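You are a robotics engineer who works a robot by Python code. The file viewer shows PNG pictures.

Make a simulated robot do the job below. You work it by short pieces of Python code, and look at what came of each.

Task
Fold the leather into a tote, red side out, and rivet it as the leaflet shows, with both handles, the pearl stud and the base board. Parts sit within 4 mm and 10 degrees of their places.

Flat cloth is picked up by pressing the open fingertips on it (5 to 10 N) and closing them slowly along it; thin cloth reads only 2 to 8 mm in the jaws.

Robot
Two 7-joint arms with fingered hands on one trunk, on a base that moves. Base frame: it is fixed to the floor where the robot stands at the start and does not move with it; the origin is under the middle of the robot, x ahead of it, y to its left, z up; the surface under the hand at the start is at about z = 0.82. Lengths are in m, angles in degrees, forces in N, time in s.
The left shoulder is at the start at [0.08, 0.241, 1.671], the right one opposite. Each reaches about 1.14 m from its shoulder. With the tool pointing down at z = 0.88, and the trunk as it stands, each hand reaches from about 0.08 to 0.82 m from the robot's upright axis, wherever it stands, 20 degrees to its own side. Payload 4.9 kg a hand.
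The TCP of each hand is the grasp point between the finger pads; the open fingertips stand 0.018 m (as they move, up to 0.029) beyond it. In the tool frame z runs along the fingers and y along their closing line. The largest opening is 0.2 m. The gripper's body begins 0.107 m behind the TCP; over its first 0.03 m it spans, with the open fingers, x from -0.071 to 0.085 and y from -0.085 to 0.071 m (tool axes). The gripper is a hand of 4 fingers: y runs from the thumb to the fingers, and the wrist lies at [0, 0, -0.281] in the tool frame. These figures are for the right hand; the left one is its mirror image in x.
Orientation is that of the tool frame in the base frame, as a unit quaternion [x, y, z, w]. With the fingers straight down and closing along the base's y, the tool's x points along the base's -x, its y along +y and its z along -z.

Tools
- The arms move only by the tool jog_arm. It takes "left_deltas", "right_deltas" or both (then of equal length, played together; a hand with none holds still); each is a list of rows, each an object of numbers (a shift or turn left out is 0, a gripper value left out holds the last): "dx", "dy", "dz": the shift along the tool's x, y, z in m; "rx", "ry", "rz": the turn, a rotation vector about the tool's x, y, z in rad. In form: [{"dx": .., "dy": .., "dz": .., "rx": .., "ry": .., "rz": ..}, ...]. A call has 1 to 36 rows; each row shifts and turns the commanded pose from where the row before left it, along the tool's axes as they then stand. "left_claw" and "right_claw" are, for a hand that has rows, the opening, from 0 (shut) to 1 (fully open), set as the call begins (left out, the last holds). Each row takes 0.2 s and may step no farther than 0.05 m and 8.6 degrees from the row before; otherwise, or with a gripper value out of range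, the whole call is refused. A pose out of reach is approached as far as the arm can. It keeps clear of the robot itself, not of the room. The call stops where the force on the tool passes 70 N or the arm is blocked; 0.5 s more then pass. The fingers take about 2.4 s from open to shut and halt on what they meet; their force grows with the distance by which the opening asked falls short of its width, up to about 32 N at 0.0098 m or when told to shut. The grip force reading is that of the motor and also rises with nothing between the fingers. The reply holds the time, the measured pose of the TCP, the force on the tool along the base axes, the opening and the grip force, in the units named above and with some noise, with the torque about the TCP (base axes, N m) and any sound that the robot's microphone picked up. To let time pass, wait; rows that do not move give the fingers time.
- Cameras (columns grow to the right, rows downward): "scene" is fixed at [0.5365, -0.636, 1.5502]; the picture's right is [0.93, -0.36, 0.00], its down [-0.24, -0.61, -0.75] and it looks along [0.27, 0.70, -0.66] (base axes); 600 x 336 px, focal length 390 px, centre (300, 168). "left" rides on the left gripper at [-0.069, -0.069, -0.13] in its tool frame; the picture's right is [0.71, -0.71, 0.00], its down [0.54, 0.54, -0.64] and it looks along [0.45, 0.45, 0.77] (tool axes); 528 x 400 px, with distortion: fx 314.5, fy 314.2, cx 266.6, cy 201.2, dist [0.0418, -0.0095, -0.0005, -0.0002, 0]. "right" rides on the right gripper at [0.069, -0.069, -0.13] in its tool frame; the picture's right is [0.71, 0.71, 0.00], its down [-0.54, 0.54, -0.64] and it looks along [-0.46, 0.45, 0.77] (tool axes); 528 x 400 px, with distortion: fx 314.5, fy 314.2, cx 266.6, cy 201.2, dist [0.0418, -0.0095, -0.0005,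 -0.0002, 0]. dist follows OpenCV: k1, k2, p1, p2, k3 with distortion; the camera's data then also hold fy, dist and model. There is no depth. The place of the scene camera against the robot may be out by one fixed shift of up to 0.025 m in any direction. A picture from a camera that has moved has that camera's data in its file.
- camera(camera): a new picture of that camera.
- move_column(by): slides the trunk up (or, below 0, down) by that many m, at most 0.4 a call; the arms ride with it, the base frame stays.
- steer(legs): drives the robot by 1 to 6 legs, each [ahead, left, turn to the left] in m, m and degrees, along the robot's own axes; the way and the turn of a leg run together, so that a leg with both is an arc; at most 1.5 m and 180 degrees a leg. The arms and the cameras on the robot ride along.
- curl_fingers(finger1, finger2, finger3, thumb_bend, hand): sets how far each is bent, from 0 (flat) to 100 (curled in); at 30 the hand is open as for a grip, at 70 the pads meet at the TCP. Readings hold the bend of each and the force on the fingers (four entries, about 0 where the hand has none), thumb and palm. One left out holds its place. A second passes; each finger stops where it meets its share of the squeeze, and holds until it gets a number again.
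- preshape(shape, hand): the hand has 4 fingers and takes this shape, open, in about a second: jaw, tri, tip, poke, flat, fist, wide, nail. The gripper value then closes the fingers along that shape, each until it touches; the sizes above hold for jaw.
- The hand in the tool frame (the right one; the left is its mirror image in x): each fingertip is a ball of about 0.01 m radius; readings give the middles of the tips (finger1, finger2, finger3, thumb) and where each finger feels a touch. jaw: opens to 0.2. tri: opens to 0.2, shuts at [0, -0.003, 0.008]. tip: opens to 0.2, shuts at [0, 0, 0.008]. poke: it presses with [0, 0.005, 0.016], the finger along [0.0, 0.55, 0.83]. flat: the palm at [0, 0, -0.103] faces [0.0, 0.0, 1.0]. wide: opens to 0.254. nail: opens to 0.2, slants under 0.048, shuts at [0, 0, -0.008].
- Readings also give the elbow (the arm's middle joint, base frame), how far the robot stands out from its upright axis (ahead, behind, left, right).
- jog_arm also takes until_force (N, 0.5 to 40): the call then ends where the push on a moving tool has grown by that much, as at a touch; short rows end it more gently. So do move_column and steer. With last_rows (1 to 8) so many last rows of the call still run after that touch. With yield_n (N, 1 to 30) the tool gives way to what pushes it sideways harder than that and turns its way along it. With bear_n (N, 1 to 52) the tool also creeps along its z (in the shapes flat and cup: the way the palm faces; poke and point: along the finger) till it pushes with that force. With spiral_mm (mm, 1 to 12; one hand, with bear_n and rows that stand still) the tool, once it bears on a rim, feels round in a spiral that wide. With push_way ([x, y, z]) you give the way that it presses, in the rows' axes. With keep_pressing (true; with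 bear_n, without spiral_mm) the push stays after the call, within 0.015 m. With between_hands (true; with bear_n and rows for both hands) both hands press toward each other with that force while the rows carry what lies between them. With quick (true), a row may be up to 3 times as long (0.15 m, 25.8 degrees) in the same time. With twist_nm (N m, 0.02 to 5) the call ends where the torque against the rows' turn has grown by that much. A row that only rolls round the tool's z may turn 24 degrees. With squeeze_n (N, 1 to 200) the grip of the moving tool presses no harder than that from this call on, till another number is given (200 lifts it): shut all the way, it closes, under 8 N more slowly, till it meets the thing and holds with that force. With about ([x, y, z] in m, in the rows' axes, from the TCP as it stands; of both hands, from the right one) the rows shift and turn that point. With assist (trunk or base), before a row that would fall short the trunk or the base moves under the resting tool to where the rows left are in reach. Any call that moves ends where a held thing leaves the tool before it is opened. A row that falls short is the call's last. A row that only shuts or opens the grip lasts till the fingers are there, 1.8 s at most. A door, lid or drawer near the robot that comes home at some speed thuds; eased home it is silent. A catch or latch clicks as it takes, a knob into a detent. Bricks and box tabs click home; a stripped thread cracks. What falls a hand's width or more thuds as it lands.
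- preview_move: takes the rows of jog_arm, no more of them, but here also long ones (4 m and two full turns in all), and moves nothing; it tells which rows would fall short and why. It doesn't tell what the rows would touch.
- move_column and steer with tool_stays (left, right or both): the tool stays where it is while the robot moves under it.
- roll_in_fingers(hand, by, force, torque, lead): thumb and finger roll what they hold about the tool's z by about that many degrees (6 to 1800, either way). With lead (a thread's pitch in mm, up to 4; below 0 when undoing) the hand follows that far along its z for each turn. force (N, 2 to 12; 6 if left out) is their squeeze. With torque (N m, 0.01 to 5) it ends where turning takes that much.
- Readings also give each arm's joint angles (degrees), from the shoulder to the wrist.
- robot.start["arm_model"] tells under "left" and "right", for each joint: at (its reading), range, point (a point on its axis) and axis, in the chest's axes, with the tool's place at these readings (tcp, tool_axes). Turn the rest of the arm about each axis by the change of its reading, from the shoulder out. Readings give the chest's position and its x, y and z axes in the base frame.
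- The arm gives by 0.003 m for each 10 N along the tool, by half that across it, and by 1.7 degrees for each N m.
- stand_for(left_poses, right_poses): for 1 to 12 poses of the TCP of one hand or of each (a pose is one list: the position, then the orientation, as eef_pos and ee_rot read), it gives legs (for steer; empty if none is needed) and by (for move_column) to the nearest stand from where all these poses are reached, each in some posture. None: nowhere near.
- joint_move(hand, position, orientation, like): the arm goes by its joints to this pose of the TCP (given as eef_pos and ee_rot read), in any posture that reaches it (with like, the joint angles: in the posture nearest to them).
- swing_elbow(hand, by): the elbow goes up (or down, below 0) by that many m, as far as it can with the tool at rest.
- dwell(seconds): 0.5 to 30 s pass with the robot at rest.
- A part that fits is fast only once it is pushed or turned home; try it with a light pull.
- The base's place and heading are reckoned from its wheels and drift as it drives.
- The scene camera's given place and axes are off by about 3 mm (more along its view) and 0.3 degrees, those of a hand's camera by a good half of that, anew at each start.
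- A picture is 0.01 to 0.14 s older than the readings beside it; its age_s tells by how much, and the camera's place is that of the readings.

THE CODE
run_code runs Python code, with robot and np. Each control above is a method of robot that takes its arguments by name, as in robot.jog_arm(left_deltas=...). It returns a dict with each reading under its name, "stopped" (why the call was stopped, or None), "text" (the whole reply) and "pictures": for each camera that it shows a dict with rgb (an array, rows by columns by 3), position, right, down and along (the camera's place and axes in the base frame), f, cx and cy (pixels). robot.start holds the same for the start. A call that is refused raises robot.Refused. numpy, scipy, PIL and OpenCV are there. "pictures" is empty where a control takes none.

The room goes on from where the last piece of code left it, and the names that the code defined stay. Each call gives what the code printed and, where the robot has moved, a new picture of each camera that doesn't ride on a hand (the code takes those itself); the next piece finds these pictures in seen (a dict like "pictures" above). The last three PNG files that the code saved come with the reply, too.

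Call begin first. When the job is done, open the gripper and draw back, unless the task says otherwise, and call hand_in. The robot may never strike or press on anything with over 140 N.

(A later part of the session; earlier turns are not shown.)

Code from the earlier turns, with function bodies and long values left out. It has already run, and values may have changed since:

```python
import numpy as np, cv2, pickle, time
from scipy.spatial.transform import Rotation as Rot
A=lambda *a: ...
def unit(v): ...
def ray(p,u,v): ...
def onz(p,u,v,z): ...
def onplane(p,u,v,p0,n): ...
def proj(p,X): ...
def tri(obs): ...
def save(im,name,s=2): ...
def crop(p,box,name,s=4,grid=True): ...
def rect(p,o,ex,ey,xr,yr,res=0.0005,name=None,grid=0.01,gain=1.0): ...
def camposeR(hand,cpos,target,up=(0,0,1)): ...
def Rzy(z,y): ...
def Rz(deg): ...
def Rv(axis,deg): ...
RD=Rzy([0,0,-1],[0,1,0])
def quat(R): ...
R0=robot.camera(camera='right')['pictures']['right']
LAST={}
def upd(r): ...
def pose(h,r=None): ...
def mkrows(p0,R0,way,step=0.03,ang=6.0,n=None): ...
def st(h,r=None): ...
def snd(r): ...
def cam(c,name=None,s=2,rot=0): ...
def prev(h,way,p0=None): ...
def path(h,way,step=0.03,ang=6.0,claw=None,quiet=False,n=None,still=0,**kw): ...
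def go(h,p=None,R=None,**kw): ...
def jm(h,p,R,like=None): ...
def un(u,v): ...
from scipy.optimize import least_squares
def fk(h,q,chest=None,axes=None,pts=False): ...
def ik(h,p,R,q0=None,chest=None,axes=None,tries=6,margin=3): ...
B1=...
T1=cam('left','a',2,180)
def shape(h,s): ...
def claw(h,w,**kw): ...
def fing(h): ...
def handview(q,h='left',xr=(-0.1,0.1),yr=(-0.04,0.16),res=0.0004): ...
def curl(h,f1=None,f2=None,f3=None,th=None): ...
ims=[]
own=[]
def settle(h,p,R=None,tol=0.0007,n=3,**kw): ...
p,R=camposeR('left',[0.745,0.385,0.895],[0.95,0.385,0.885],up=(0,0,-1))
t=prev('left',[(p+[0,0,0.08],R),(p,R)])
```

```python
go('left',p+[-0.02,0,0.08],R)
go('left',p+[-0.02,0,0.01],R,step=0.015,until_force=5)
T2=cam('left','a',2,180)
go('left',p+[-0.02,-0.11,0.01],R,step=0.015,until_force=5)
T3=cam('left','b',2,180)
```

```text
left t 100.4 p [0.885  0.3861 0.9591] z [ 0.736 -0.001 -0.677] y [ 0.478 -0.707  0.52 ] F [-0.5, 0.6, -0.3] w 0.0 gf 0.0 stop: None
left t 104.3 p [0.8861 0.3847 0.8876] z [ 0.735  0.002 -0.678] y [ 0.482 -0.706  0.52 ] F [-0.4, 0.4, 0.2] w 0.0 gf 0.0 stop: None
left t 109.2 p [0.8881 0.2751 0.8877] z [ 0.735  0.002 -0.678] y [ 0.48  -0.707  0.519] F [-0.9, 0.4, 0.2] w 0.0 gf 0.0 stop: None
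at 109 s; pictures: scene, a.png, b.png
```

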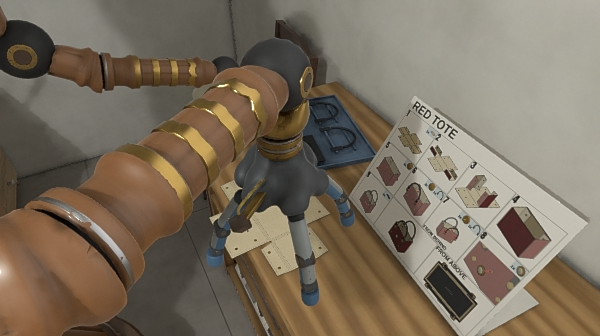

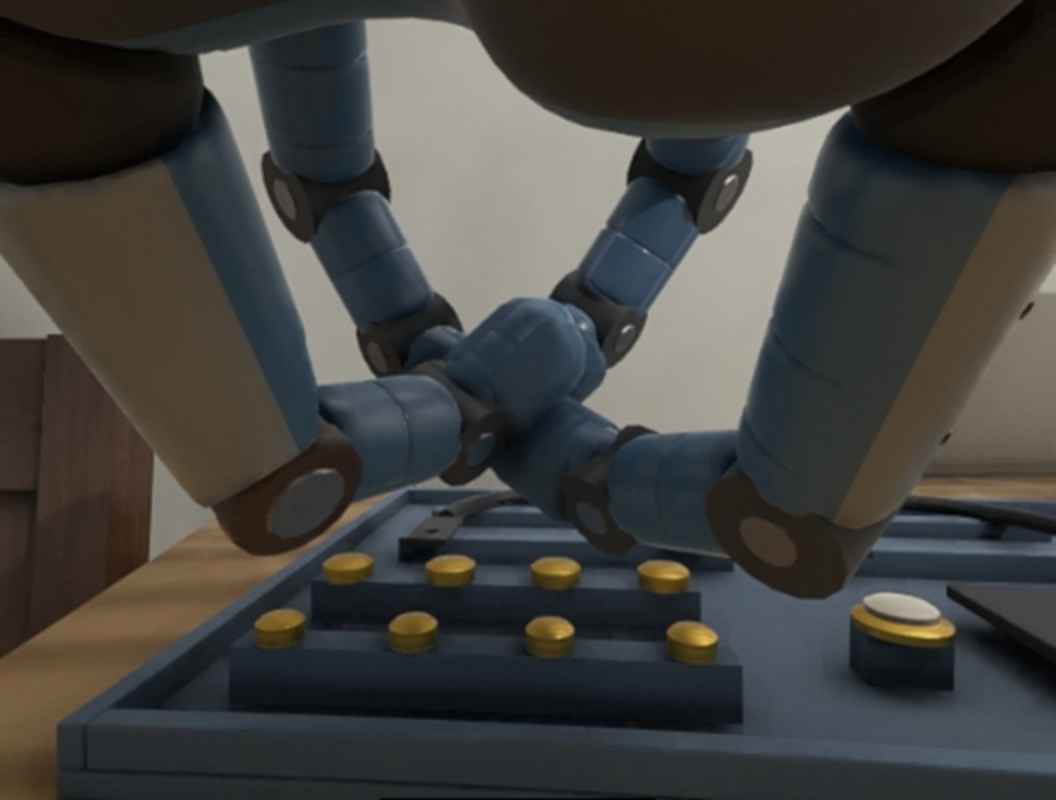

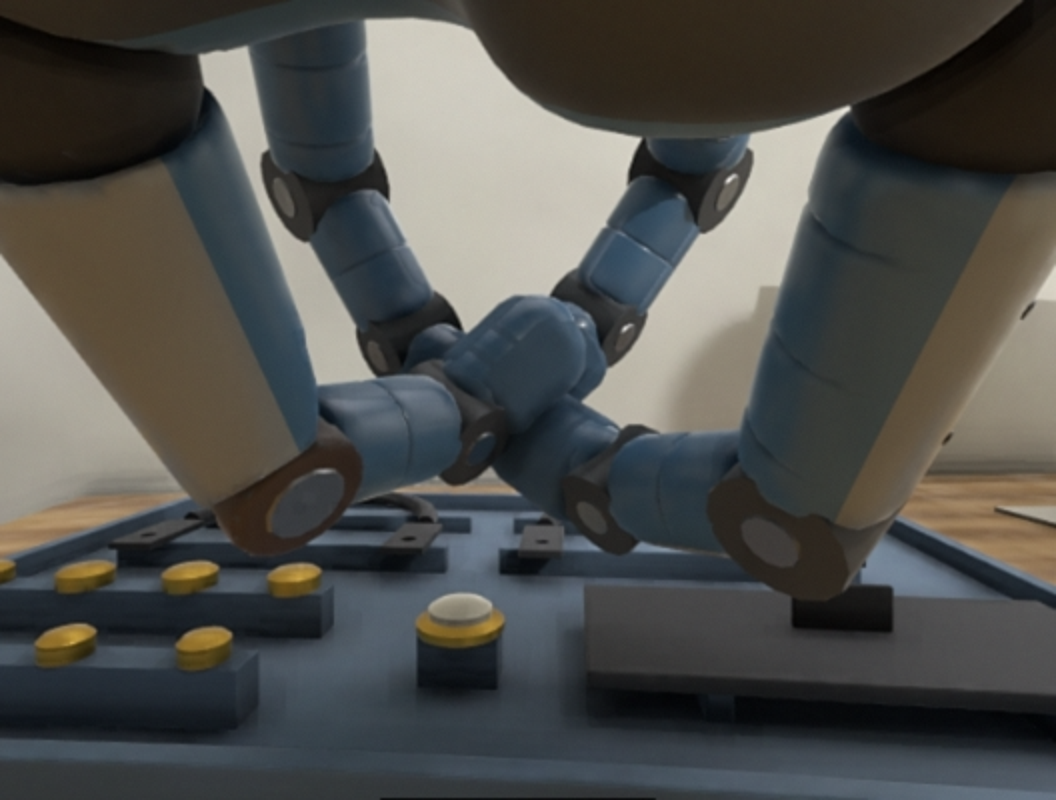

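```python
go('left',p+[-0.05,-0.11,0.10],R)
def rot180(q):
    q=dict(q); q['rgb']=q['rgb'][::-1,::-1].copy(); q['right']=-q['right']; q['down']=-q['down']; q['cx']=527-q['cx']; q['cy']=399-q['cy']
    d=np.array(q['dist']).copy(); d[2]*=-1; d[3]*=-1; q['dist']=d; return q
T1r,T2r,T3r=rot180(T1),rot180(T2),rot180(T3)
def hh(u,v): return (u/2-0.25,v/2-0.25)
print('small1',tri([(T1r,*hh(196,516)),(T2r,*hh(280,620))]))
print('small2',tri([(T1r,*hh(263,528)),(T2r,*hh(413,622))]))
print('small3',tri([(T1r,*hh(330,540)),(T2r,*hh(550,627)),(T3r,*hh(66,635))]))
print('small4',tri([(T1r,*hh(399,552)),(T2r,*hh(692,632)),(T3r,*hh(204,638))]))
print('big1',tri([(T1r,*hh(238,431)),(T2r,*hh(348,563))]))
print('big4',tri([(T1r,*hh(426,463)),(T2r,*hh(663,571)),(T3r,*hh(294,573))]))
print('pearl',tri([(T1r,*hh(526,531)),(T2r,*hh(902,605)),(T3r,*hh(460,605))]))
print('board c',tri([(T1r,*hh(591,586)),(T3r,*hh(587,673))]),tri([(T1r,*hh(604,477)),(T3r,*hh(584,587)),(T2r,*hh(947,587))]))
print('tab',tri([(T1r,*hh(773,549)),(T3r,*hh(892,588))]))
print('hole',tri([(T1r,*hh(584,398)),(T3r,*hh(542,542))]),tri([(T1r,*hh(490,383)),(T3r,*hh(411,538))]))
im=rect(T2r,[0.868,0,0],[0,-1,0],[0,0,1],(-0.42,-0.28),(0.815,0.87),res=0.0001,name='a',grid=0.005,gain=1.5)
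im=rect(T3r,[0.882,0,0],[0,-1,0],[0,0,1],(-0.31,-0.17),(0.815,0.87),res=0.0001,name='b',grid=0.005,gain=1.5)
```

```text
left t 110.5 p [0.8563 0.2759 0.978 ] z [ 0.729  0.004 -0.684] y [ 0.485 -0.709  0.513] F [0.7, 0.2, -0.7] w 0.0 gf 0.1 stop: None
small1 (array([0.8738, 0.4417, 0.8428]), [array([-0.6, -0.1]), array([1. , 0.4])])
small2 (array([0.8712, 0.4097, 0.8431]), [array([-0.7, -0.2]), array([1.2, 0.5])])
small3 (array([0.869 , 0.3779, 0.8427]), [array([-0. , -0.4]), array([1. , 0.6]), array([-1.2,  0. ])])
small4 (array([0.8667, 0.3459, 0.8427]), [array([ 0. , -0.4]), array([0.9, 0.7]), array([-1. , -0.1])])
big1 (array([0.9188, 0.4383, 0.8421]), [array([-0.4, -0.1]), array([0.5, 0.2])])
big4 (array([0.9113, 0.3423, 0.8422]), [array([ 0. , -0.4]), array([1. , 0.1]), array([-1.1,  0.4])])
pearl (array([0.8817, 0.2904, 0.8439]), [array([ 0.4, -0.3]), array([1. , 0.2]), array([-1.5,  0.3])])
board c (array([0.8619, 0.2599, 0.8367]), [array([0., 0.]), array([-0.1,  0. ])]) (array([0.9158, 0.256 , 0.8364]), [array([ 0. , -0.6]), array([-1.3,  0.2]), array([2. , 0.6])])
tab (array([0.8828, 0.1828, 0.8487]), [array([0.7, 0.4]), array([-1.4, -0. ])])
hole (array([0.9582, 0.2674, 0.8383]), [array([0.7, 0.1]), array([-1.,  0.])]) (array([0.9623, 0.3171, 0.8387]), [array([ 0.9, -0. ]), array([-1.3,  0. ])])
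at 111 s; pictures: scene, a.png, b.png
```

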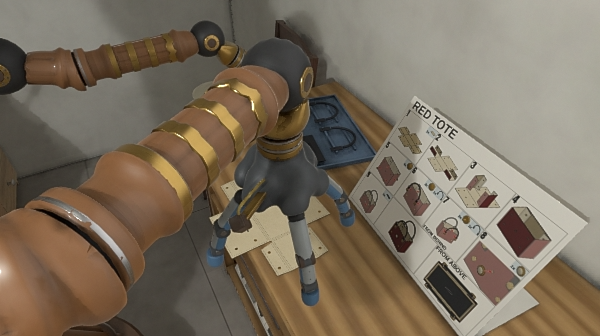

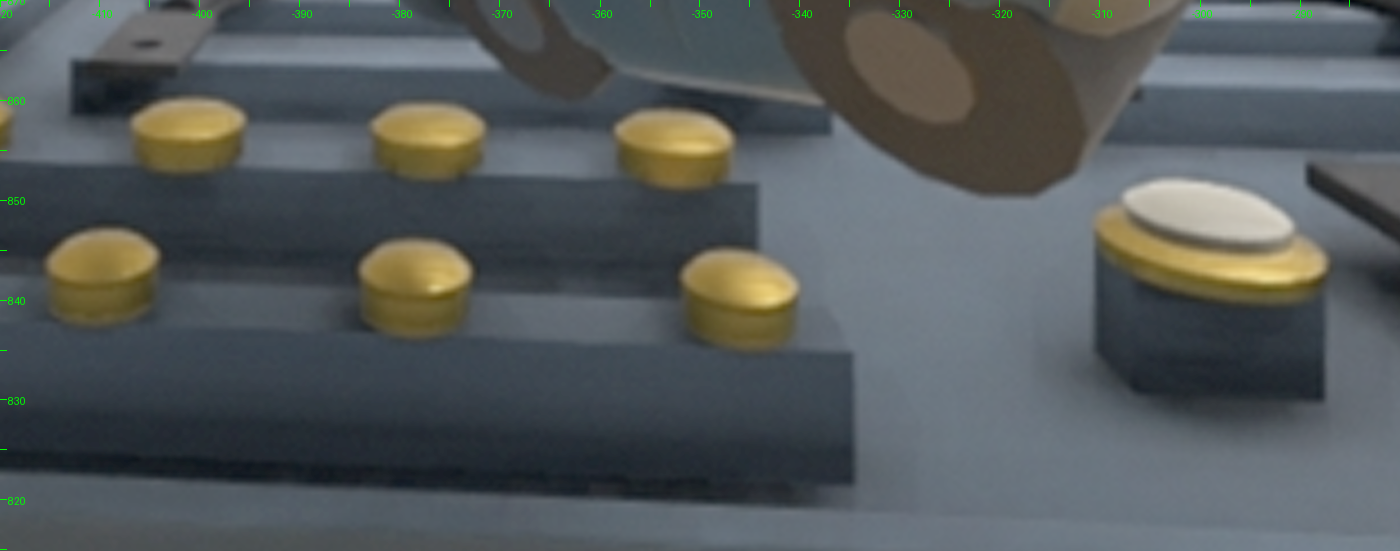

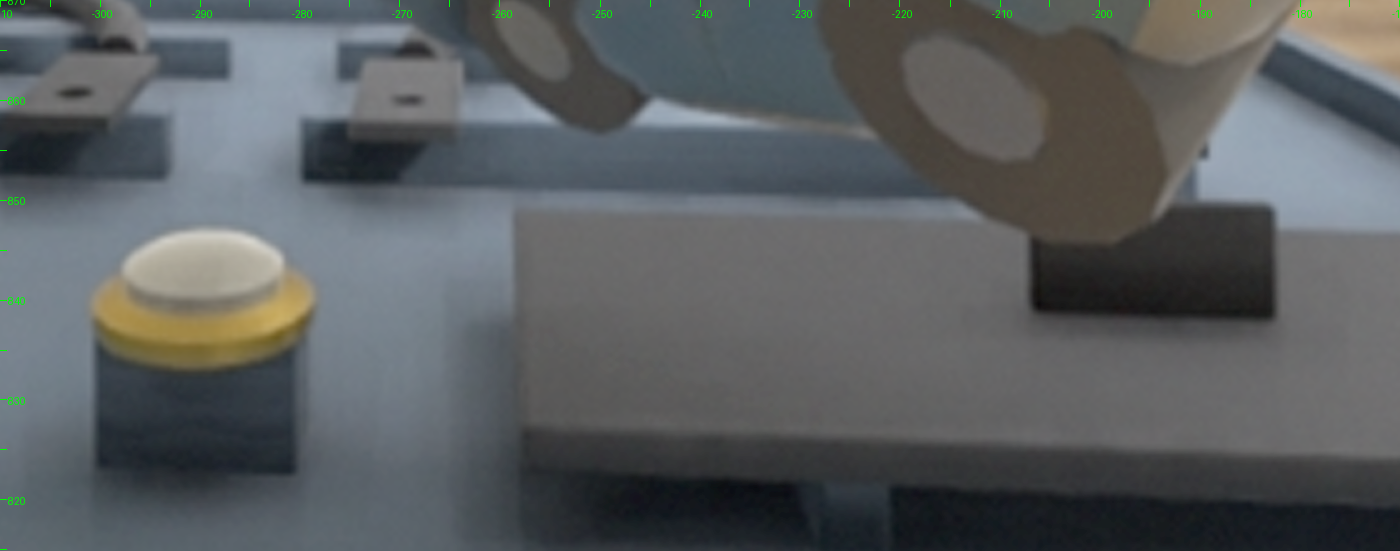

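```python
def darkspot(q,u,v,r=4):
    g=cv2.cvtColor(q['rgb'],cv2.COLOR_RGB2GRAY).astype(float)
    for it in range(3):
        yy,xx=np.mgrid[int(round(v))-r:int(round(v))+r+1,int(round(u))-r:int(round(u))+r+1]
        w=g[yy,xx]; thr=(w.min()+np.median(w))/2+0.15*(np.median(w)-w.min()); w=np.clip(thr-w,0,None)*((xx-u)**2+(yy-v)**2<=r*r)
        u,v=(w*xx).sum()/w.sum(),(w*yy).sum()/w.sum()
    return u,v
ey={'bRu':(479,541),'bLu':(654,512),'bRl':(463,463),'bLl':(643,433),'fRl':(415,228),'fLl':(612,193),'fLu':(599,91),
    'RFu':(237,281),'RFl':(329,266),'RBu':(289,472),'RBl':(375,457),'LFl':(706,201),'LFu':(801,184),'LBl':(726,398),'LBu':(813,384)}
E={}
for k,(u,v) in ey.items():
    a=darkspot(B1,*hh(u,v)); X=onz(B1,*a,0.822); b=darkspot(R0,*proj(R0,X)); X,e=tri([(B1,*a),(R0,*b)]); E[k]=onz(B1,*a,0.8225); print(k,X,e)
c=(E['bRl']+E['bLl']+E['fRl']+E['fLl'])/4; U=unit(E['LFu']+E['LBu']-E['RFu']-E['RBu']); V=np.cross(U,[0,0,1]); print(c,U,V,np.degrees(np.arctan2(V[1],V[0])))
for k in E: print(k,np.round([1000*(E[k]-c)@U,1000*(E[k]-c)@V],1))
rect(B1,c,-U,V,(-0.175,0.175),(-0.14,0.14),res=0.00025,name='a')
```

```text
bRu [ 0.8208 -0.0311  0.8187] [array([0. , 0.1]), array([ 0.1, -0. ])]
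bLu [0.8039 0.0718 0.8167] [array([0., 0.]), array([ 0., -0.])]
bRl [ 0.7726 -0.0395  0.8189] [array([-0. ,  0.1]), array([ 0.1, -0.1])]
bLl [0.7555 0.0633 0.8169] [array([0., 0.]), array([ 0., -0.])]
fRl [ 0.6445 -0.0618  0.8189] [array([-0.1,  0.5]), array([ 0.4, -0.2])]
fLl [0.6268 0.0404 0.8179] [array([-0.2,  0.5]), array([ 0.5, -0.1])]
fLu [0.5789 0.0319 0.8191] [array([-0.4,  0.8]), array([ 0.7, -0.2])]
RFu [ 0.6724 -0.1545  0.8202] [array([-0.1,  0.4]), array([ 0.3, -0.2])]
RFl [ 0.6641 -0.1067  0.8198] [array([-0.1,  0.4]), array([ 0.3, -0.2])]
RBu [ 0.7771 -0.1365  0.8197] [array([-0. ,  0.1]), array([ 0.1, -0.1])]
RBl [ 0.769  -0.0885  0.8193] [array([-0. ,  0.1]), array([ 0.1, -0.1])]
LFl [0.6302 0.09   0.8174] [array([-0.3,  0.6]), array([ 0.5, -0.1])]
LFu [0.6218 0.1387 0.8162] [array([-0.4,  0.6]), array([ 0.5, -0.1])]
LBl [0.7358 0.1089 0.8161] [array([-0.1,  0.3]), array([ 0.2, -0.1])]
LBu [0.7277 0.1583 0.8144] [array([-0.1,  0.3]), array([ 0.2, -0.1])]
[0.699  0.0005 0.8225] [-0.1702  0.9854  0.    ] [ 0.9854  0.1702 -0.    ] 9.800512341197223
bRu [-51.3 112.8]
bLu [ 51.5 112.8]
bRl [-51.3  64.5]
bLl [51.4 64.5]
fRl [-51.3 -64.5]
fLl [ 51.3 -64.5]
fLu [  51.4 -113. ]
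RFu [-147.   -52.9]
RFl [-98.7 -52.9]
RBu [-147.1   52.7]
RBl [-98.6  52.8]
LFl [ 98.7 -52.9]
LFu [147.  -52.8]
LBl [98.8 52.6]
LBu [147.2  52.6]
at 111 s; pictures: a.png
```

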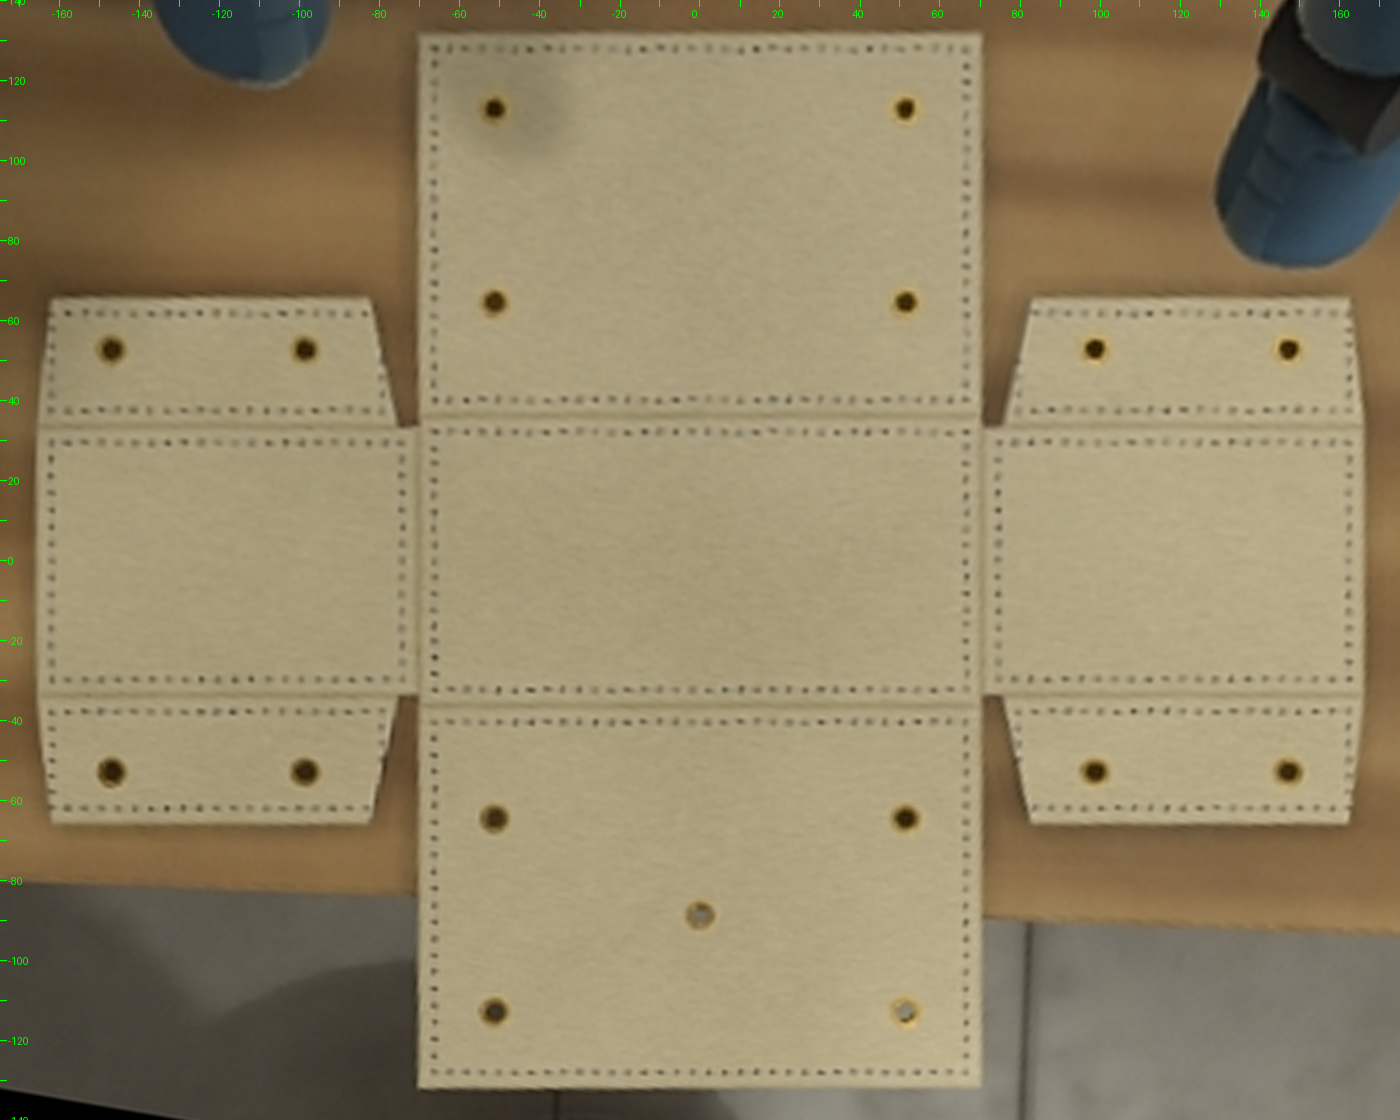

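```python
BC=c.copy()
shape('left','jaw')
go('left',[0.62,0.42,1.06],Rzy([0.2,0,-1],[1,0,0]))
def ikok(h,p,R):
    e,q=ik(h,p,R,tries=1); return e<1.5
def calviews(h,specs):
    out=[]
    for az,el,d in specs:
        dirv=A(np.cos(np.radians(az))*np.cos(np.radians(el)),np.sin(np.radians(az))*np.cos(np.radians(el)),-np.sin(np.radians(el)))
        hd=A(np.cos(np.radians(az)),np.sin(np.radians(az)),0)
        p,R=camposeR(h,BC-dirv*d,BC+hd*0.05,up=-hd if el>60 else (0,0,-1))
        t=prev(h,[(p,R)])
        if 'every row' not in t: print('skip',az,el,t[:90]); continue
        go(h,p,R,quiet=True,step=0.04,ang=8); upd(robot.dwell(seconds=0.6)); out.append(cam(h)); print('ok',az,el,np.round(p,3))
    return out
CR=calviews('right',[(0,55,0.36),(45,52,0.36),(45,72,0.33),(90,50,0.36),(90,70,0.34),(135,55,0.36),(60,40,0.40),(0,70,0.32),(-45,55,0.36)])
th=[cv2.resize(q['rgb'],(396,300)) for q in CR]
while len(th)%3: th.append(np.zeros_like(th[0]))
save(np.vstack([np.hstack(th[i:i+3]) for i in range(0,len(th),3)]),'a',1)
```

```text
left t 114.0 p [0.6208 0.4217 1.06  ] z [ 0.201 -0.01  -0.98 ] y [ 0.98  -0.003  0.201] F [1.0, -0.3, -0.9] w 0.1997 gf 0.1 stop: None
ok 0 55 [0.592 0.001 0.989]
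ok 45 52 [ 0.617 -0.081  0.983]
ok 45 72 [ 0.671 -0.027  0.986]
ok 90 50 [ 0.699 -0.121  0.978]
ok 90 70 [ 0.699 -0.049  0.994]
ok 135 55 [ 0.774 -0.075  0.989]
ok 60 40 [ 0.609 -0.155  0.977]
ok 0 70 [0.658 0.001 0.976]
ok -45 55 [0.624 0.076 0.989]
at 137 s; pictures: scene, a.png
```

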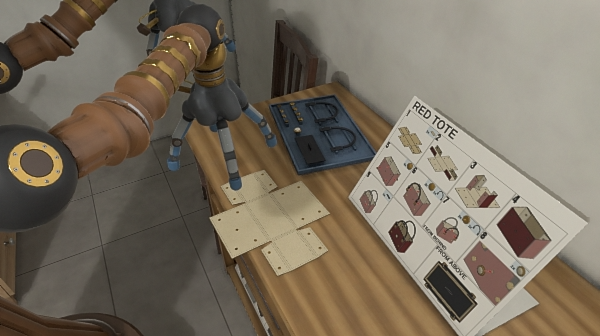

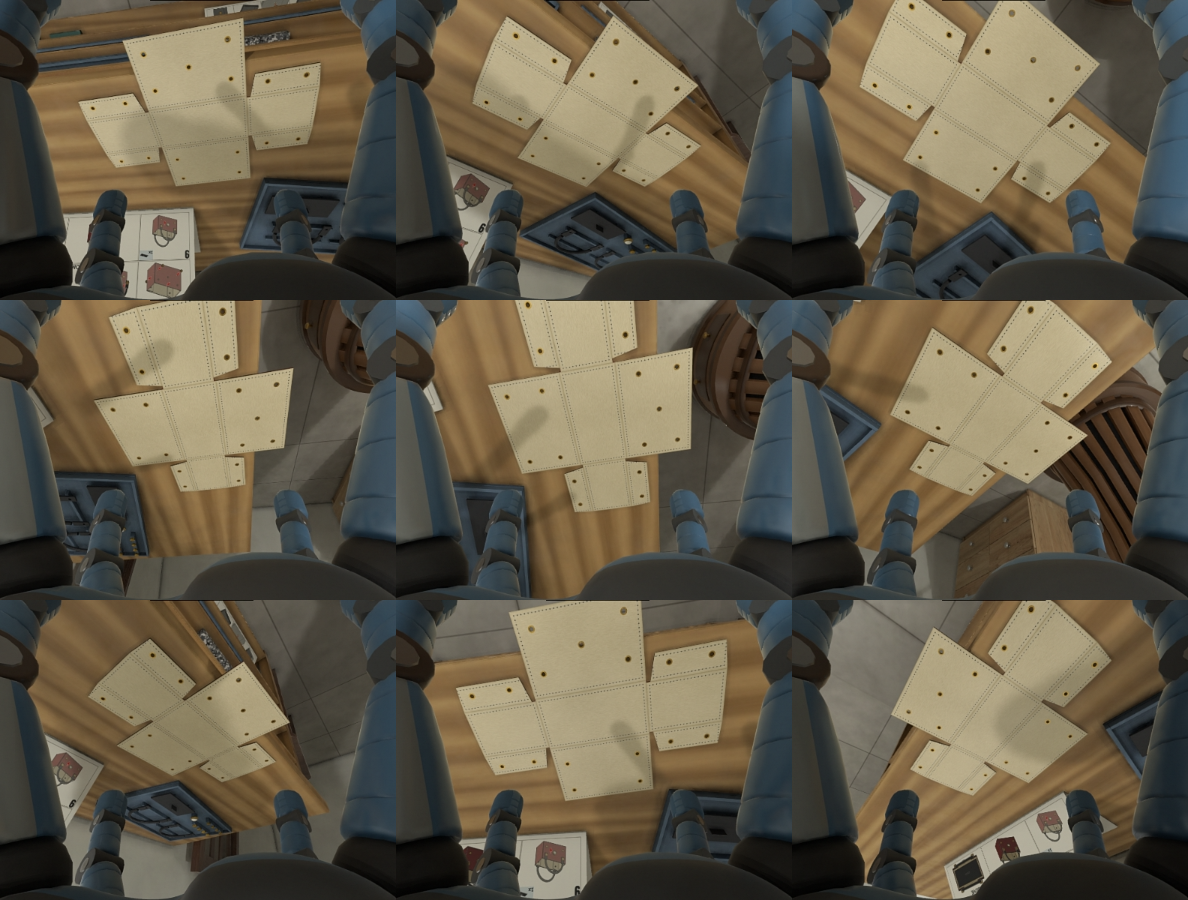

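```python
go('right',[0.62,-0.05,1.02],RD@Rz(-45),step=0.04,ang=8); go('right',[0.62,-0.36,1.05],RD@Rz(-45),step=0.04,ang=8)
CL=calviews('left',[(-45,52,0.36),(0,55,0.36),(0,70,0.32),(45,55,0.36),(-45,72,0.33),(-90,50,0.36),(-90,70,0.34),(-135,55,0.36),(-60,40,0.40)])
go('left',[0.62,0.36,1.04],Rzy([0.0,0,-1],[1,0,0]),step=0.04,ang=8)
names=list(E.keys()); names.remove('fLu')
obs=[]
for h,CC in [('right',CR),('left',CL)]:
    for i,q in enumerate(CC):
        for k in names:
            uv=proj(q,E[k]-[0,0,0.002])
            if not(95<uv[0]<432 and 8<uv[1]<250): continue
            a=darkspot(q,*uv)
            if np.linalg.norm(A(a)-uv)<5: obs.append((h,i,k,a))
print(len(obs))
def corr(q,x):
    q=dict(q); M=np.stack([q['right'],q['down'],q['along']],1); U_,_,Vt=np.linalg.svd(M); M=U_@Vt
    q['position']=q['position']+M@x[:3]; M=M@Rot.from_rotvec(x[3:6]).as_matrix()
    q['right'],q['down'],q['along']=M.T; return q
def res(x):
    cs={'right':[corr(q,x[:6]) for q in CR],'left':[corr(q,x[6:12]) for q in CL]}
    P={k:x[12+3*i:15+3*i] for i,k in enumerate(names)}
    return np.concatenate([proj(cs[h][i],P[k])-a for h,i,k,a in obs])
x0=np.r_[np.zeros(12),np.concatenate([E[k] for k in names])]
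print('rms0',np.sqrt(np.mean(res(x0)**2)))
s=least_squares(res,x0,loss='soft_l1',f_scale=0.3,x_scale=0.001)
print('rms',np.sqrt(np.mean(s.fun**2)),np.median(abs(s.fun)),s.x[:3]*1000,np.degrees(s.x[3:6]),s.x[6:9]*1000,np.degrees(s.x[9:12]))
print(s.x[12:].reshape(-1,3))
f=s.fun.reshape(-1,2)
for h,n in [('right',len(CR)),('left',len(CL))]:
    for i in range(n): print(h,i,np.round(np.mean([f[j] for j,o in enumerate(obs) if o[0]==h and o[1]==i],0),2),end='; ')
```

```text
right t 141.3 p [ 0.6202 -0.0512  1.0189] z [ 0.002 -0.004 -1.   ] y [-0.707  0.707 -0.004] F [-0.4, 0.1, 0.9] w 0.2 gf 0.1 stop: None
right t 144.1 p [ 0.6199 -0.3596  1.0527] z [-0.002 -0.001 -1.   ] y [-0.705  0.709  0.001] F [-0.4, 0.2, -0.3] w 0.2 gf 0.1 stop: None
ok -45 52 [0.617 0.082 0.983]
ok 0 55 [0.592 0.001 0.989]
ok 0 70 [0.658 0.001 0.976]
ok 45 55 [ 0.624 -0.075  0.989]
ok -45 72 [0.671 0.028 0.986]
ok -90 50 [0.699 0.122 0.978]
ok -90 70 [0.699 0.05  0.994]
ok -135 55 [0.774 0.076 0.989]
ok -60 40 [0.609 0.156 0.977]
left t 171.9 p [0.6209 0.3611 1.0388] z [ 0.003 -0.003 -1.   ] y [1.    0.    0.003] F [0.0, -0.1, 0.0] w 0.1997 gf 0.0 stop: None
234
rms0 1.402956181113351
rms 0.6025507457117674 0.24341604725373145 [ 1.0612 -0.5736  4.7558] [-0.0437 -0.1945  0.2359] [ 1.2728 -1.9253  1.4988] [-0.157   0.0156  0.1841]
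[[ 0.8187 -0.0317  0.8208]
 [ 0.8017  0.0687  0.8208]
 [ 0.7715 -0.0395  0.8208]
 [ 0.7545  0.0608  0.8208]
 [ 0.6454 -0.0608  0.8206]
 [ 0.6286  0.0395  0.8206]
 [ 0.6725 -0.1522  0.8206]
 [ 0.6645 -0.1051  0.8207]
 [ 0.7759 -0.135   0.8206]
 [ 0.7678 -0.0878  0.8207]
 [ 0.6322  0.0876  0.8207]
 [ 0.6244  0.1348  0.8207]
 [ 0.7353  0.105   0.8208]
 [ 0.7274  0.1522  0.8209]]
right 0 [-1.38 -0.33]; right 1 [ 0.09 -0.39]; right 2 [ 0.39 -0.14]; right 3 [-0.03  1.21]; right 4 [-0.67  0.62]; right 5 [ 0.99 -0.67]; right 6 [-0.25  0.07]; right 7 [-0.15  0.31]; right 8 [0.56 0.15]; left 0 [0.92 0.27]; left 1 [-0.01  0.23]; left 2 [ 0.09 -0.2 ]; left 3 [0.12 0.12]; left 4 [-1.02 -0.08]; left 5 [-1.61 -0.08]; left 6 [ 0.23 -0.25]; left 7 [0.15 0.21]; left 8 [-0.05 -0.24];
at 172 s; pictures: scene
```

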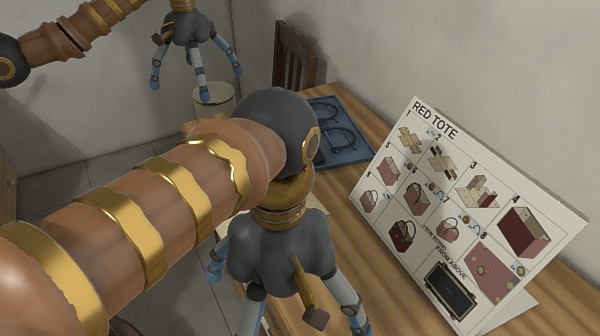

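```python
CX={'right':s.x[:6].copy(),'left':s.x[6:12].copy()}
PE={k:s.x[12+3*i:15+3*i].copy() for i,k in enumerate(names)}
BC=(PE['bRl']+PE['bLl']+PE['fRl']+PE['fLl'])/4; U=unit((PE['LFu']+PE['LBu']-PE['RFu']-PE['RBu'])*[1,1,0]); V=np.cross(U,[0,0,1]); Z=A(0,0,1); print(BC,U,V)
_cam0=cam
def cam(c,name=None,s=2,rot=None):
    p=robot.camera(camera=c)['pictures'][c]
    if c in CX:
        p=corr(p,CX[c])
        if (rot is None and p['down'][2]>0) or rot==180: p=rot180(p)
    if name: save(p['rgb'],name,s)
    return p
shape('right','nail'); claw('right',0.22); 
Rr=Rzy(-Z,V)
go('right',[0.75,-0.33,0.90],Rr,step=0.04,ang=8); settle('right',[0.75,-0.33,0.845],Rr); fing('right')
r=go('right',[0.75,-0.33,0.81],Rr,step=0.002,until_force=2); fing('right'); print(r['text'][-600:])
upd(robot.dwell(seconds=1)); st('right'); print(LAST['right_ft_torque'])
```

```text
[ 0.7    -0.      0.8207] [-0.166   0.9861  0.    ] [ 0.9861  0.166  -0.    ]
right t 179.9 p [ 0.7512 -0.3288  0.8971] z [-0.004 -0.002 -1.   ] y [ 0.986  0.168 -0.004] F [0.0, -0.6, 0.0] w 0.0434 gf 0.0 stop: None
right t 182.8 p [ 0.7497 -0.3284  0.8459] z [ 0.002 -0.004 -1.   ] y [0.987 0.159 0.001] F [-0.4, 0.3, 0.0] w 0.0434 gf 0.2 stop: None
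right nail w 0.0434 gf 0.2 bend [0.0, 66.0, 0.0, 56.0] tips [[0.1461, 0.0004, -0.013], [-0.0003, 0.0321, -0.0069], [-0.1458, 0.0003, -0.0131], [0.0006, -0.0322, -0.0077]] ff [0.1, 0.0, 0.1, 0.0, 0.0, 0.0]
right t 185.9 p [ 0.7522 -0.3295  0.8223] z [ 0.002 -0.001 -1.   ] y [0.987 0.159 0.001] F [0.2, 1.0, 0.7] w 0.0431 gf 0.2 stop: stopped in row 13 (right hand): the force on the tool changed by as much as was asked; the commanded pose now lies on the row's line, as far along as the tool got
right nail w 0.0431 gf 0.2 bend [0.0, 66.0, 0.0, 56.0] tips [[0.1461, 0.0004, -0.013], [-0.0003, 0.0321, -0.0069], [-0.1458, 0.0003, -0.0131], [0.0006, -0.0322, -0.0077]] ff [0.0, 0.3, 0.0, 0.1, 0.5, 0.1]
 -0.0321, 0.0021]]
right_joint angles: [28.3, 46.2, -74.8, 35.5, 51.2, -62.7, 1.6]
right_elbow: [0.3929, -0.3629, 1.3139]
right joints allow a turn about the tool's z of: [180.0, -170.0]
trunk travel left (down, up): [-0.636, 0.204]
robot x, y, heading: [-0.0014, -0.0008, -0.4]
stands out: [0.848, 0.3, 0.481, 0.489]
chest position: [0.0068, -0.0002, 1.6178]
chest axes: [[1.0, 0.0, -0.0046], [0.0, 1.0, 0.0003], [0.0046, -0.0003, 1.0]]
stopped in row 13 (right hand): the force on the tool changed by as much as was asked; the commanded pose now lies on the row's line, as far along as the tool got
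right t 186.9 p [ 0.752  -0.3296  0.8223] z [ 0.002 -0.004 -1.   ] y [0.987 0.159 0.001] F [0.1, 0.1, 0.4] w 0.0431 gf 0.1 stop: None
[0.0, 0.04, -0.02]
at 187 s; pictures: scene
```

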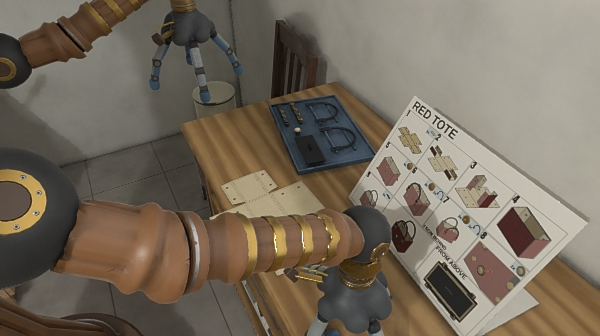

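```python
ZT=0.8195
def bp(u,v,z): return A(BC[0],BC[1],ZT)+U*u/1000+V*v/1000+Z*z/1000
go('right',[0.75,-0.33,0.86],Rr,quiet=True)
Rr=Rv(U,1.5)@Rzy(-Z,V); print(Rr[:,1])
go('right',bp(-122,46,35),Rr,quiet=True); settle('right',bp(-122,46,12),Rr)
q=cam('right','a')
```

```text
[ 0.9858  0.1659 -0.0262]
right t 194.8 p [ 0.7641 -0.1135  0.8296] z [-0.026 -0.009 -1.   ] y [ 0.986  0.162 -0.027] F [0.0, 0.2, 0.1] w 0.0431 gf 0.1 stop: None
at 195 s; pictures: scene, a.png
```

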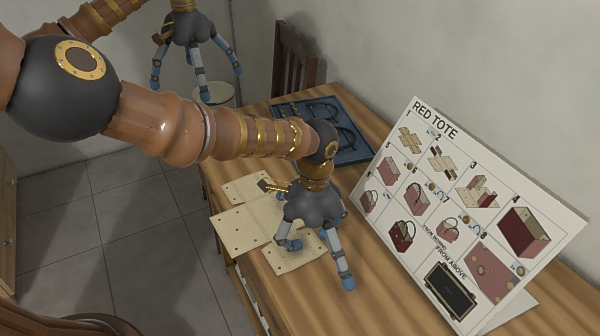

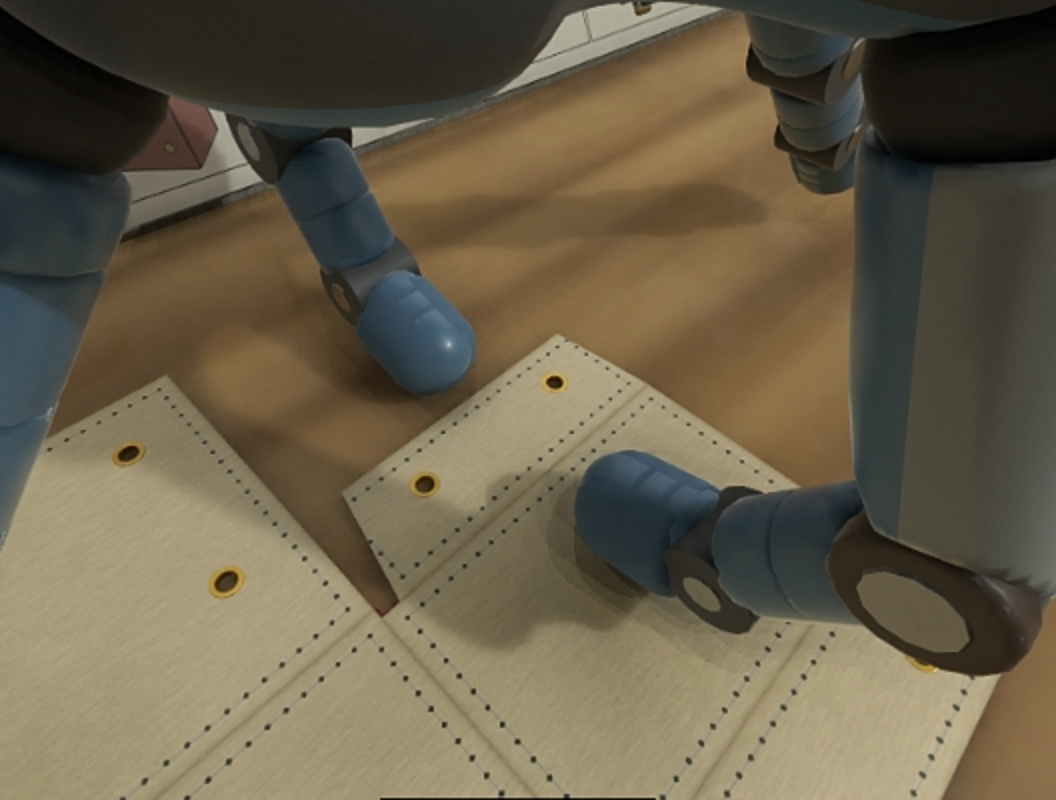

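```python
def jog(h,rows,claw=None,quiet=False,**kw):
    a={h+'_deltas':rows}
    if claw is not None: a[h+'_claw']=float(claw)
    r=upd(robot.jog_arm(**a,**kw)); snd(r)
    if not quiet: st(h)
    return r
Z0=dict(dx=0)
jog('right',[dict(dz=0.002)]*6,until_force=2); fing('right')
jog('right',[Z0]*4,bear_n=3); fing('right')
ims=[]
for w in [0.16,0.11]:
    jog('right',[Z0]*5,claw=w,bear_n=3,squeeze_n=5); fing('right'); ims.append(cam('right')['rgb'])
save(np.hstack(ims),'a',1.4)
```

```text
right t 196.4 p [ 0.7621 -0.1116  0.8213] z [-0.026 -0.006 -1.   ] y [ 0.986  0.162 -0.027] F [0.4, 0.4, 1.6] w 0.0432 gf 0.0 stop: stopped in row 6 (right hand): the force on the tool changed by as much as was asked; the commanded pose now lies on the row's line, as far along as the tool got
right nail w 0.0432 gf 0.0 bend [0.0, 66.0, 0.0, 56.0] tips [[0.1461, 0.0004, -0.013], [-0.0003, 0.0321, -0.0069], [-0.1458, 0.0003, -0.0131], [-0.0006, -0.03, -0.0081]] ff [0.0, 0.1, 0.0, 0.0, 1.1, 0.0]
right t 197.6 p [ 0.7616 -0.1118  0.8213] z [-0.028 -0.008 -1.   ] y [ 0.986  0.162 -0.029] F [1.2, 0.8, 2.8] w 0.0439 gf 0.1 stop: None
right nail w 0.0439 gf 0.1 bend [0.0, 66.0, 0.0, 56.0] tips [[0.1461, 0.0004, -0.013], [-0.0003, 0.0321, -0.0069], [-0.1458, 0.0003, -0.0131], [-0.0002, -0.0319, -0.0084]] ff [0.1, 0.1, 0.0, 0.0, 3.2, 0.0]
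right t 199.1 p [ 0.762  -0.1109  0.8252] z [-0.026 -0.012 -1.   ] y [ 0.986  0.162 -0.028] F [-0.4, 0.0, 6.5] w 0.0321 gf 5.1 stop: stopped in row 3 (right hand): the held thing left the tool; the commanded pose is now the measured one
right nail w 0.0321 gf 5.1 bend [9.0, 72.0, 13.0, 59.0] tips [[0.1384, -0.0004, -0.0054], [-0.0004, 0.0227, -0.0115], [-0.1322, 0.0001, -0.0022], [0.0004, -0.0243, -0.0098]] ff [3.2, 0.1, 4.0, 0.0, 0.0, 0.1]
right t 201.4 p [ 0.7628 -0.1108  0.8229] z [-0.025 -0.008 -1.   ] y [ 0.986  0.162 -0.026] F [-0.9, 0.4, 3.8] w 0.0221 gf 0.0 stop: None
right nail w 0.0221 gf 0.0 bend [0.0, 72.0, 0.0, 60.0] tips [[0.146, -0.0003, -0.0126], [0.0, 0.0202, -0.0092], [-0.1462, 0.0003, -0.0135], [0.0001, -0.0198, -0.0077]] ff [0.0, 2.9, 0.0, 0.0, 0.9, 0.0]
at 201 s; pictures: scene, a.png
```

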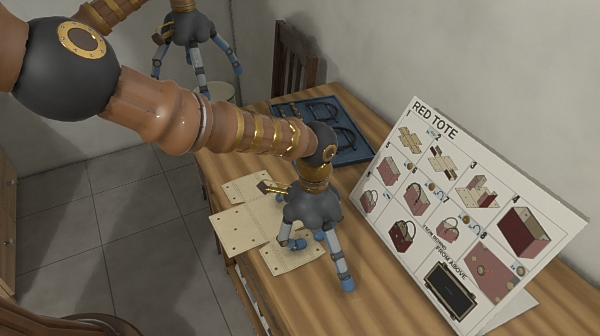

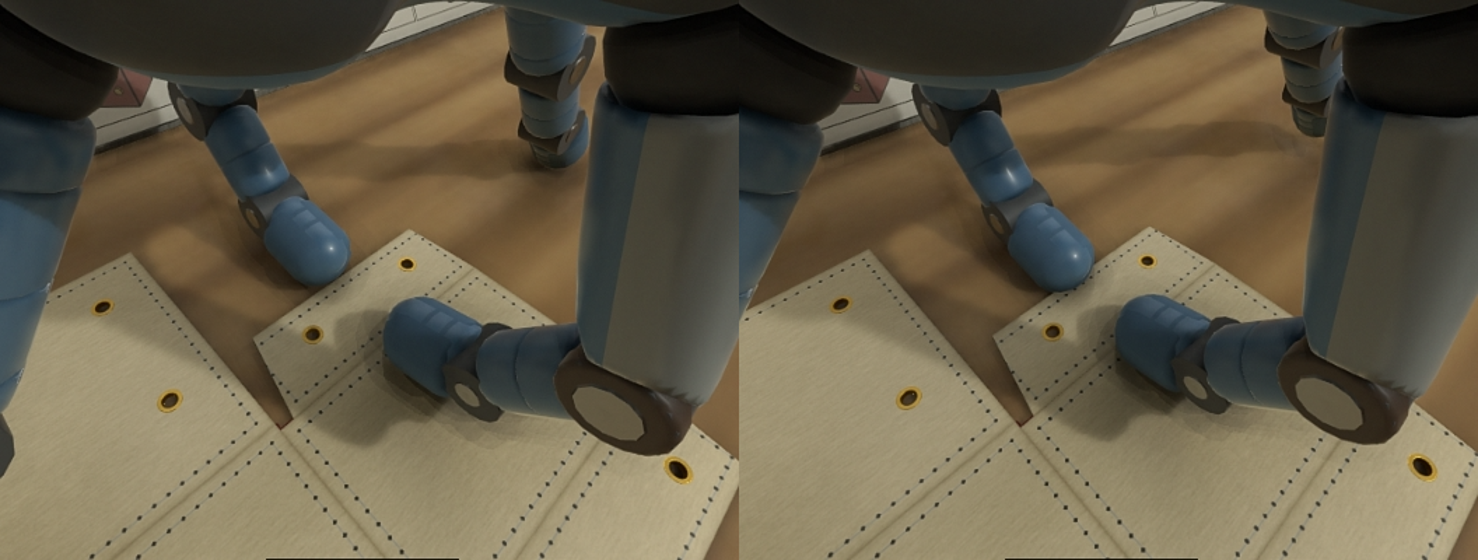

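```python
p0,R0_=pose('right'); go('right',p0+[0,0,0.04],step=0.008,quiet=True); shape('right','jaw') if False else None
go('right',[0.66,-0.25,0.98],Rzy(-Z,V),step=0.04); shape('right','jaw')
p,R=camposeR('left',[0.33,0.22,0.93],[0.62,0.0,0.80],up=(0,0,-1))
print(p,ik('left',p,R)); t=prev('left',[(p,R)]); print(t)
```

```text
right t 205.5 p [ 0.6607 -0.2497  0.9805] z [ 0.003  0.003 -1.   ] y [0.986 0.168 0.003] F [-0.4, -0.8, -0.5] w 0.0224 gf 0.1 stop: None
[0.4494 0.1294 0.867 ] (np.float64(0.0), array([-18., -25.,   7., 109.,  18., -57., -76.]))
every row is in reach
left fingertips at the last pose, as now bent (base frame): [[0.353, 0.105, 0.82], [0.46, 0.024, 0.898], [0.553, 0.147, 0.898], [0.447, 0.229, 0.82]]
at 207 s; pictures: scene
```

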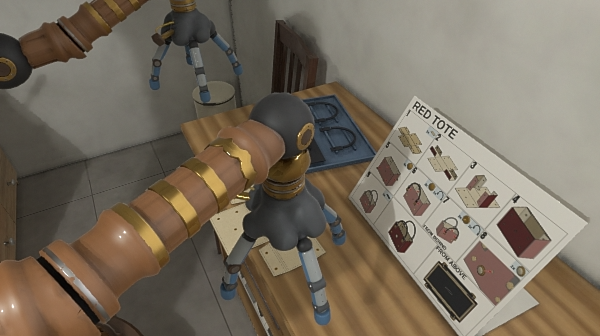

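```python
path('left',[(p+[0.03,0.05,0.14],R),(p+[0,0,0.01],R)],step=0.035,ang=8); F1=cam('left','a')
```

```text
left t 210.2 p [0.4509 0.1294 0.8766] z [ 0.404 -0.301 -0.864] y [ 0.062 -0.933  0.354] F [0.6, -0.3, 0.0] w 0.1997 gf 0.0 stop: None
at 210 s; pictures: scene, a.png
```

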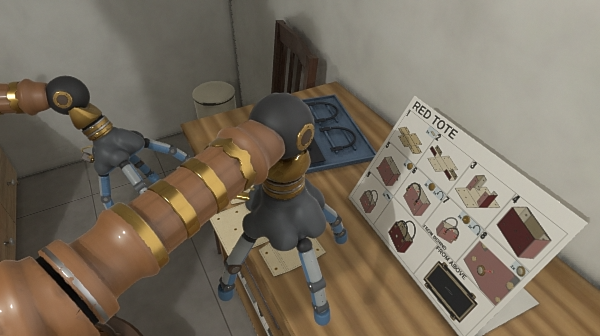

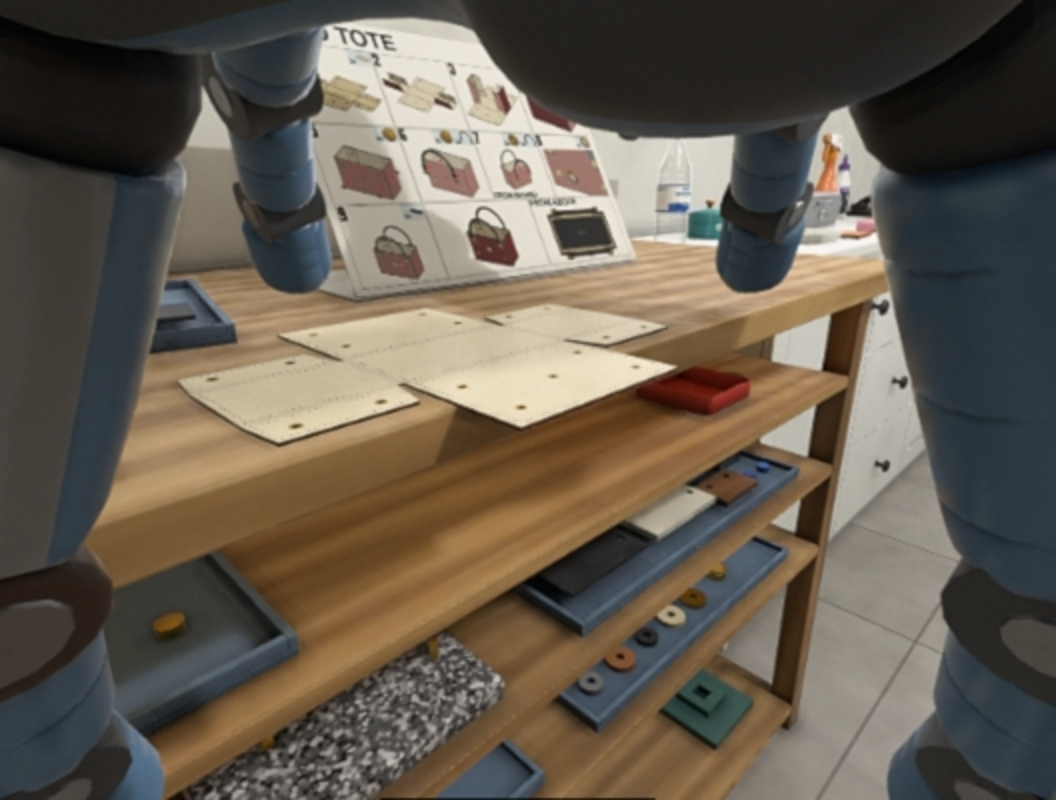

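```python
q=corr(CR[7],CX['right'])
im=rect(q,[0,0,ZT],[0,-1,0],[1,0,0],(-0.2,0.2),(0.56,0.66),res=0.0003,name='b')
im=im.astype(float); wood=(im[...,0]-im[...,2])
pts=[]
for yy in list(np.arange(0.08,0.19,0.01))+list(np.arange(-0.18,-0.1,0.01)):
    j=int((-yy+0.2)/0.0003); col=wood[:,j-3:j+4].mean(1); i=np.where(col>35)[0].max(); pts.append((yy,0.66-i*0.0003))
pts=np.array(pts); k=np.polyfit(pts[:,0],pts[:,1],1); print(k,np.degrees(np.arctan(-k[0])),np.round((np.polyval(k,pts[:,0])-pts[:,1])*1000,1))
TV=unit([1,-k[0],0]); TU=np.cross(Z,TV); TE=A(k[1],0,ZT)
def tp(u,v,z): return TE+TU*u/1000+TV*v/1000+Z*z/1000
def tc(X): d=A(X)-TE; return np.round(1000*A(d@TU,d@TV,d@Z),1)
print(tc(BC))
claw('right',0.22)
Rr=Rzy(-Z,U+V)
print(prev('right',[(bp(0,0,50),Rr)]))
```

```text
[-0.1149  0.6112] 6.553233475623264 [  2.7   2.7   2.8   2.8   2.9   2.6   2.4   2.1   2.5  -3.2 -16.   -1.1  -0.7  -0.7  -0.6  -0.6  -0.2  -0.2  -0.1]
[-10.2  88.2   1.2]
every row is in reach
right fingertips at the last pose, as now bent (base frame): [[0.676, 0.018, 0.861], [0.719, 0.025, 0.861], [0.727, -0.018, 0.862], [0.683, -0.026, 0.861]]
at 214 s; pictures: scene, b.png
```

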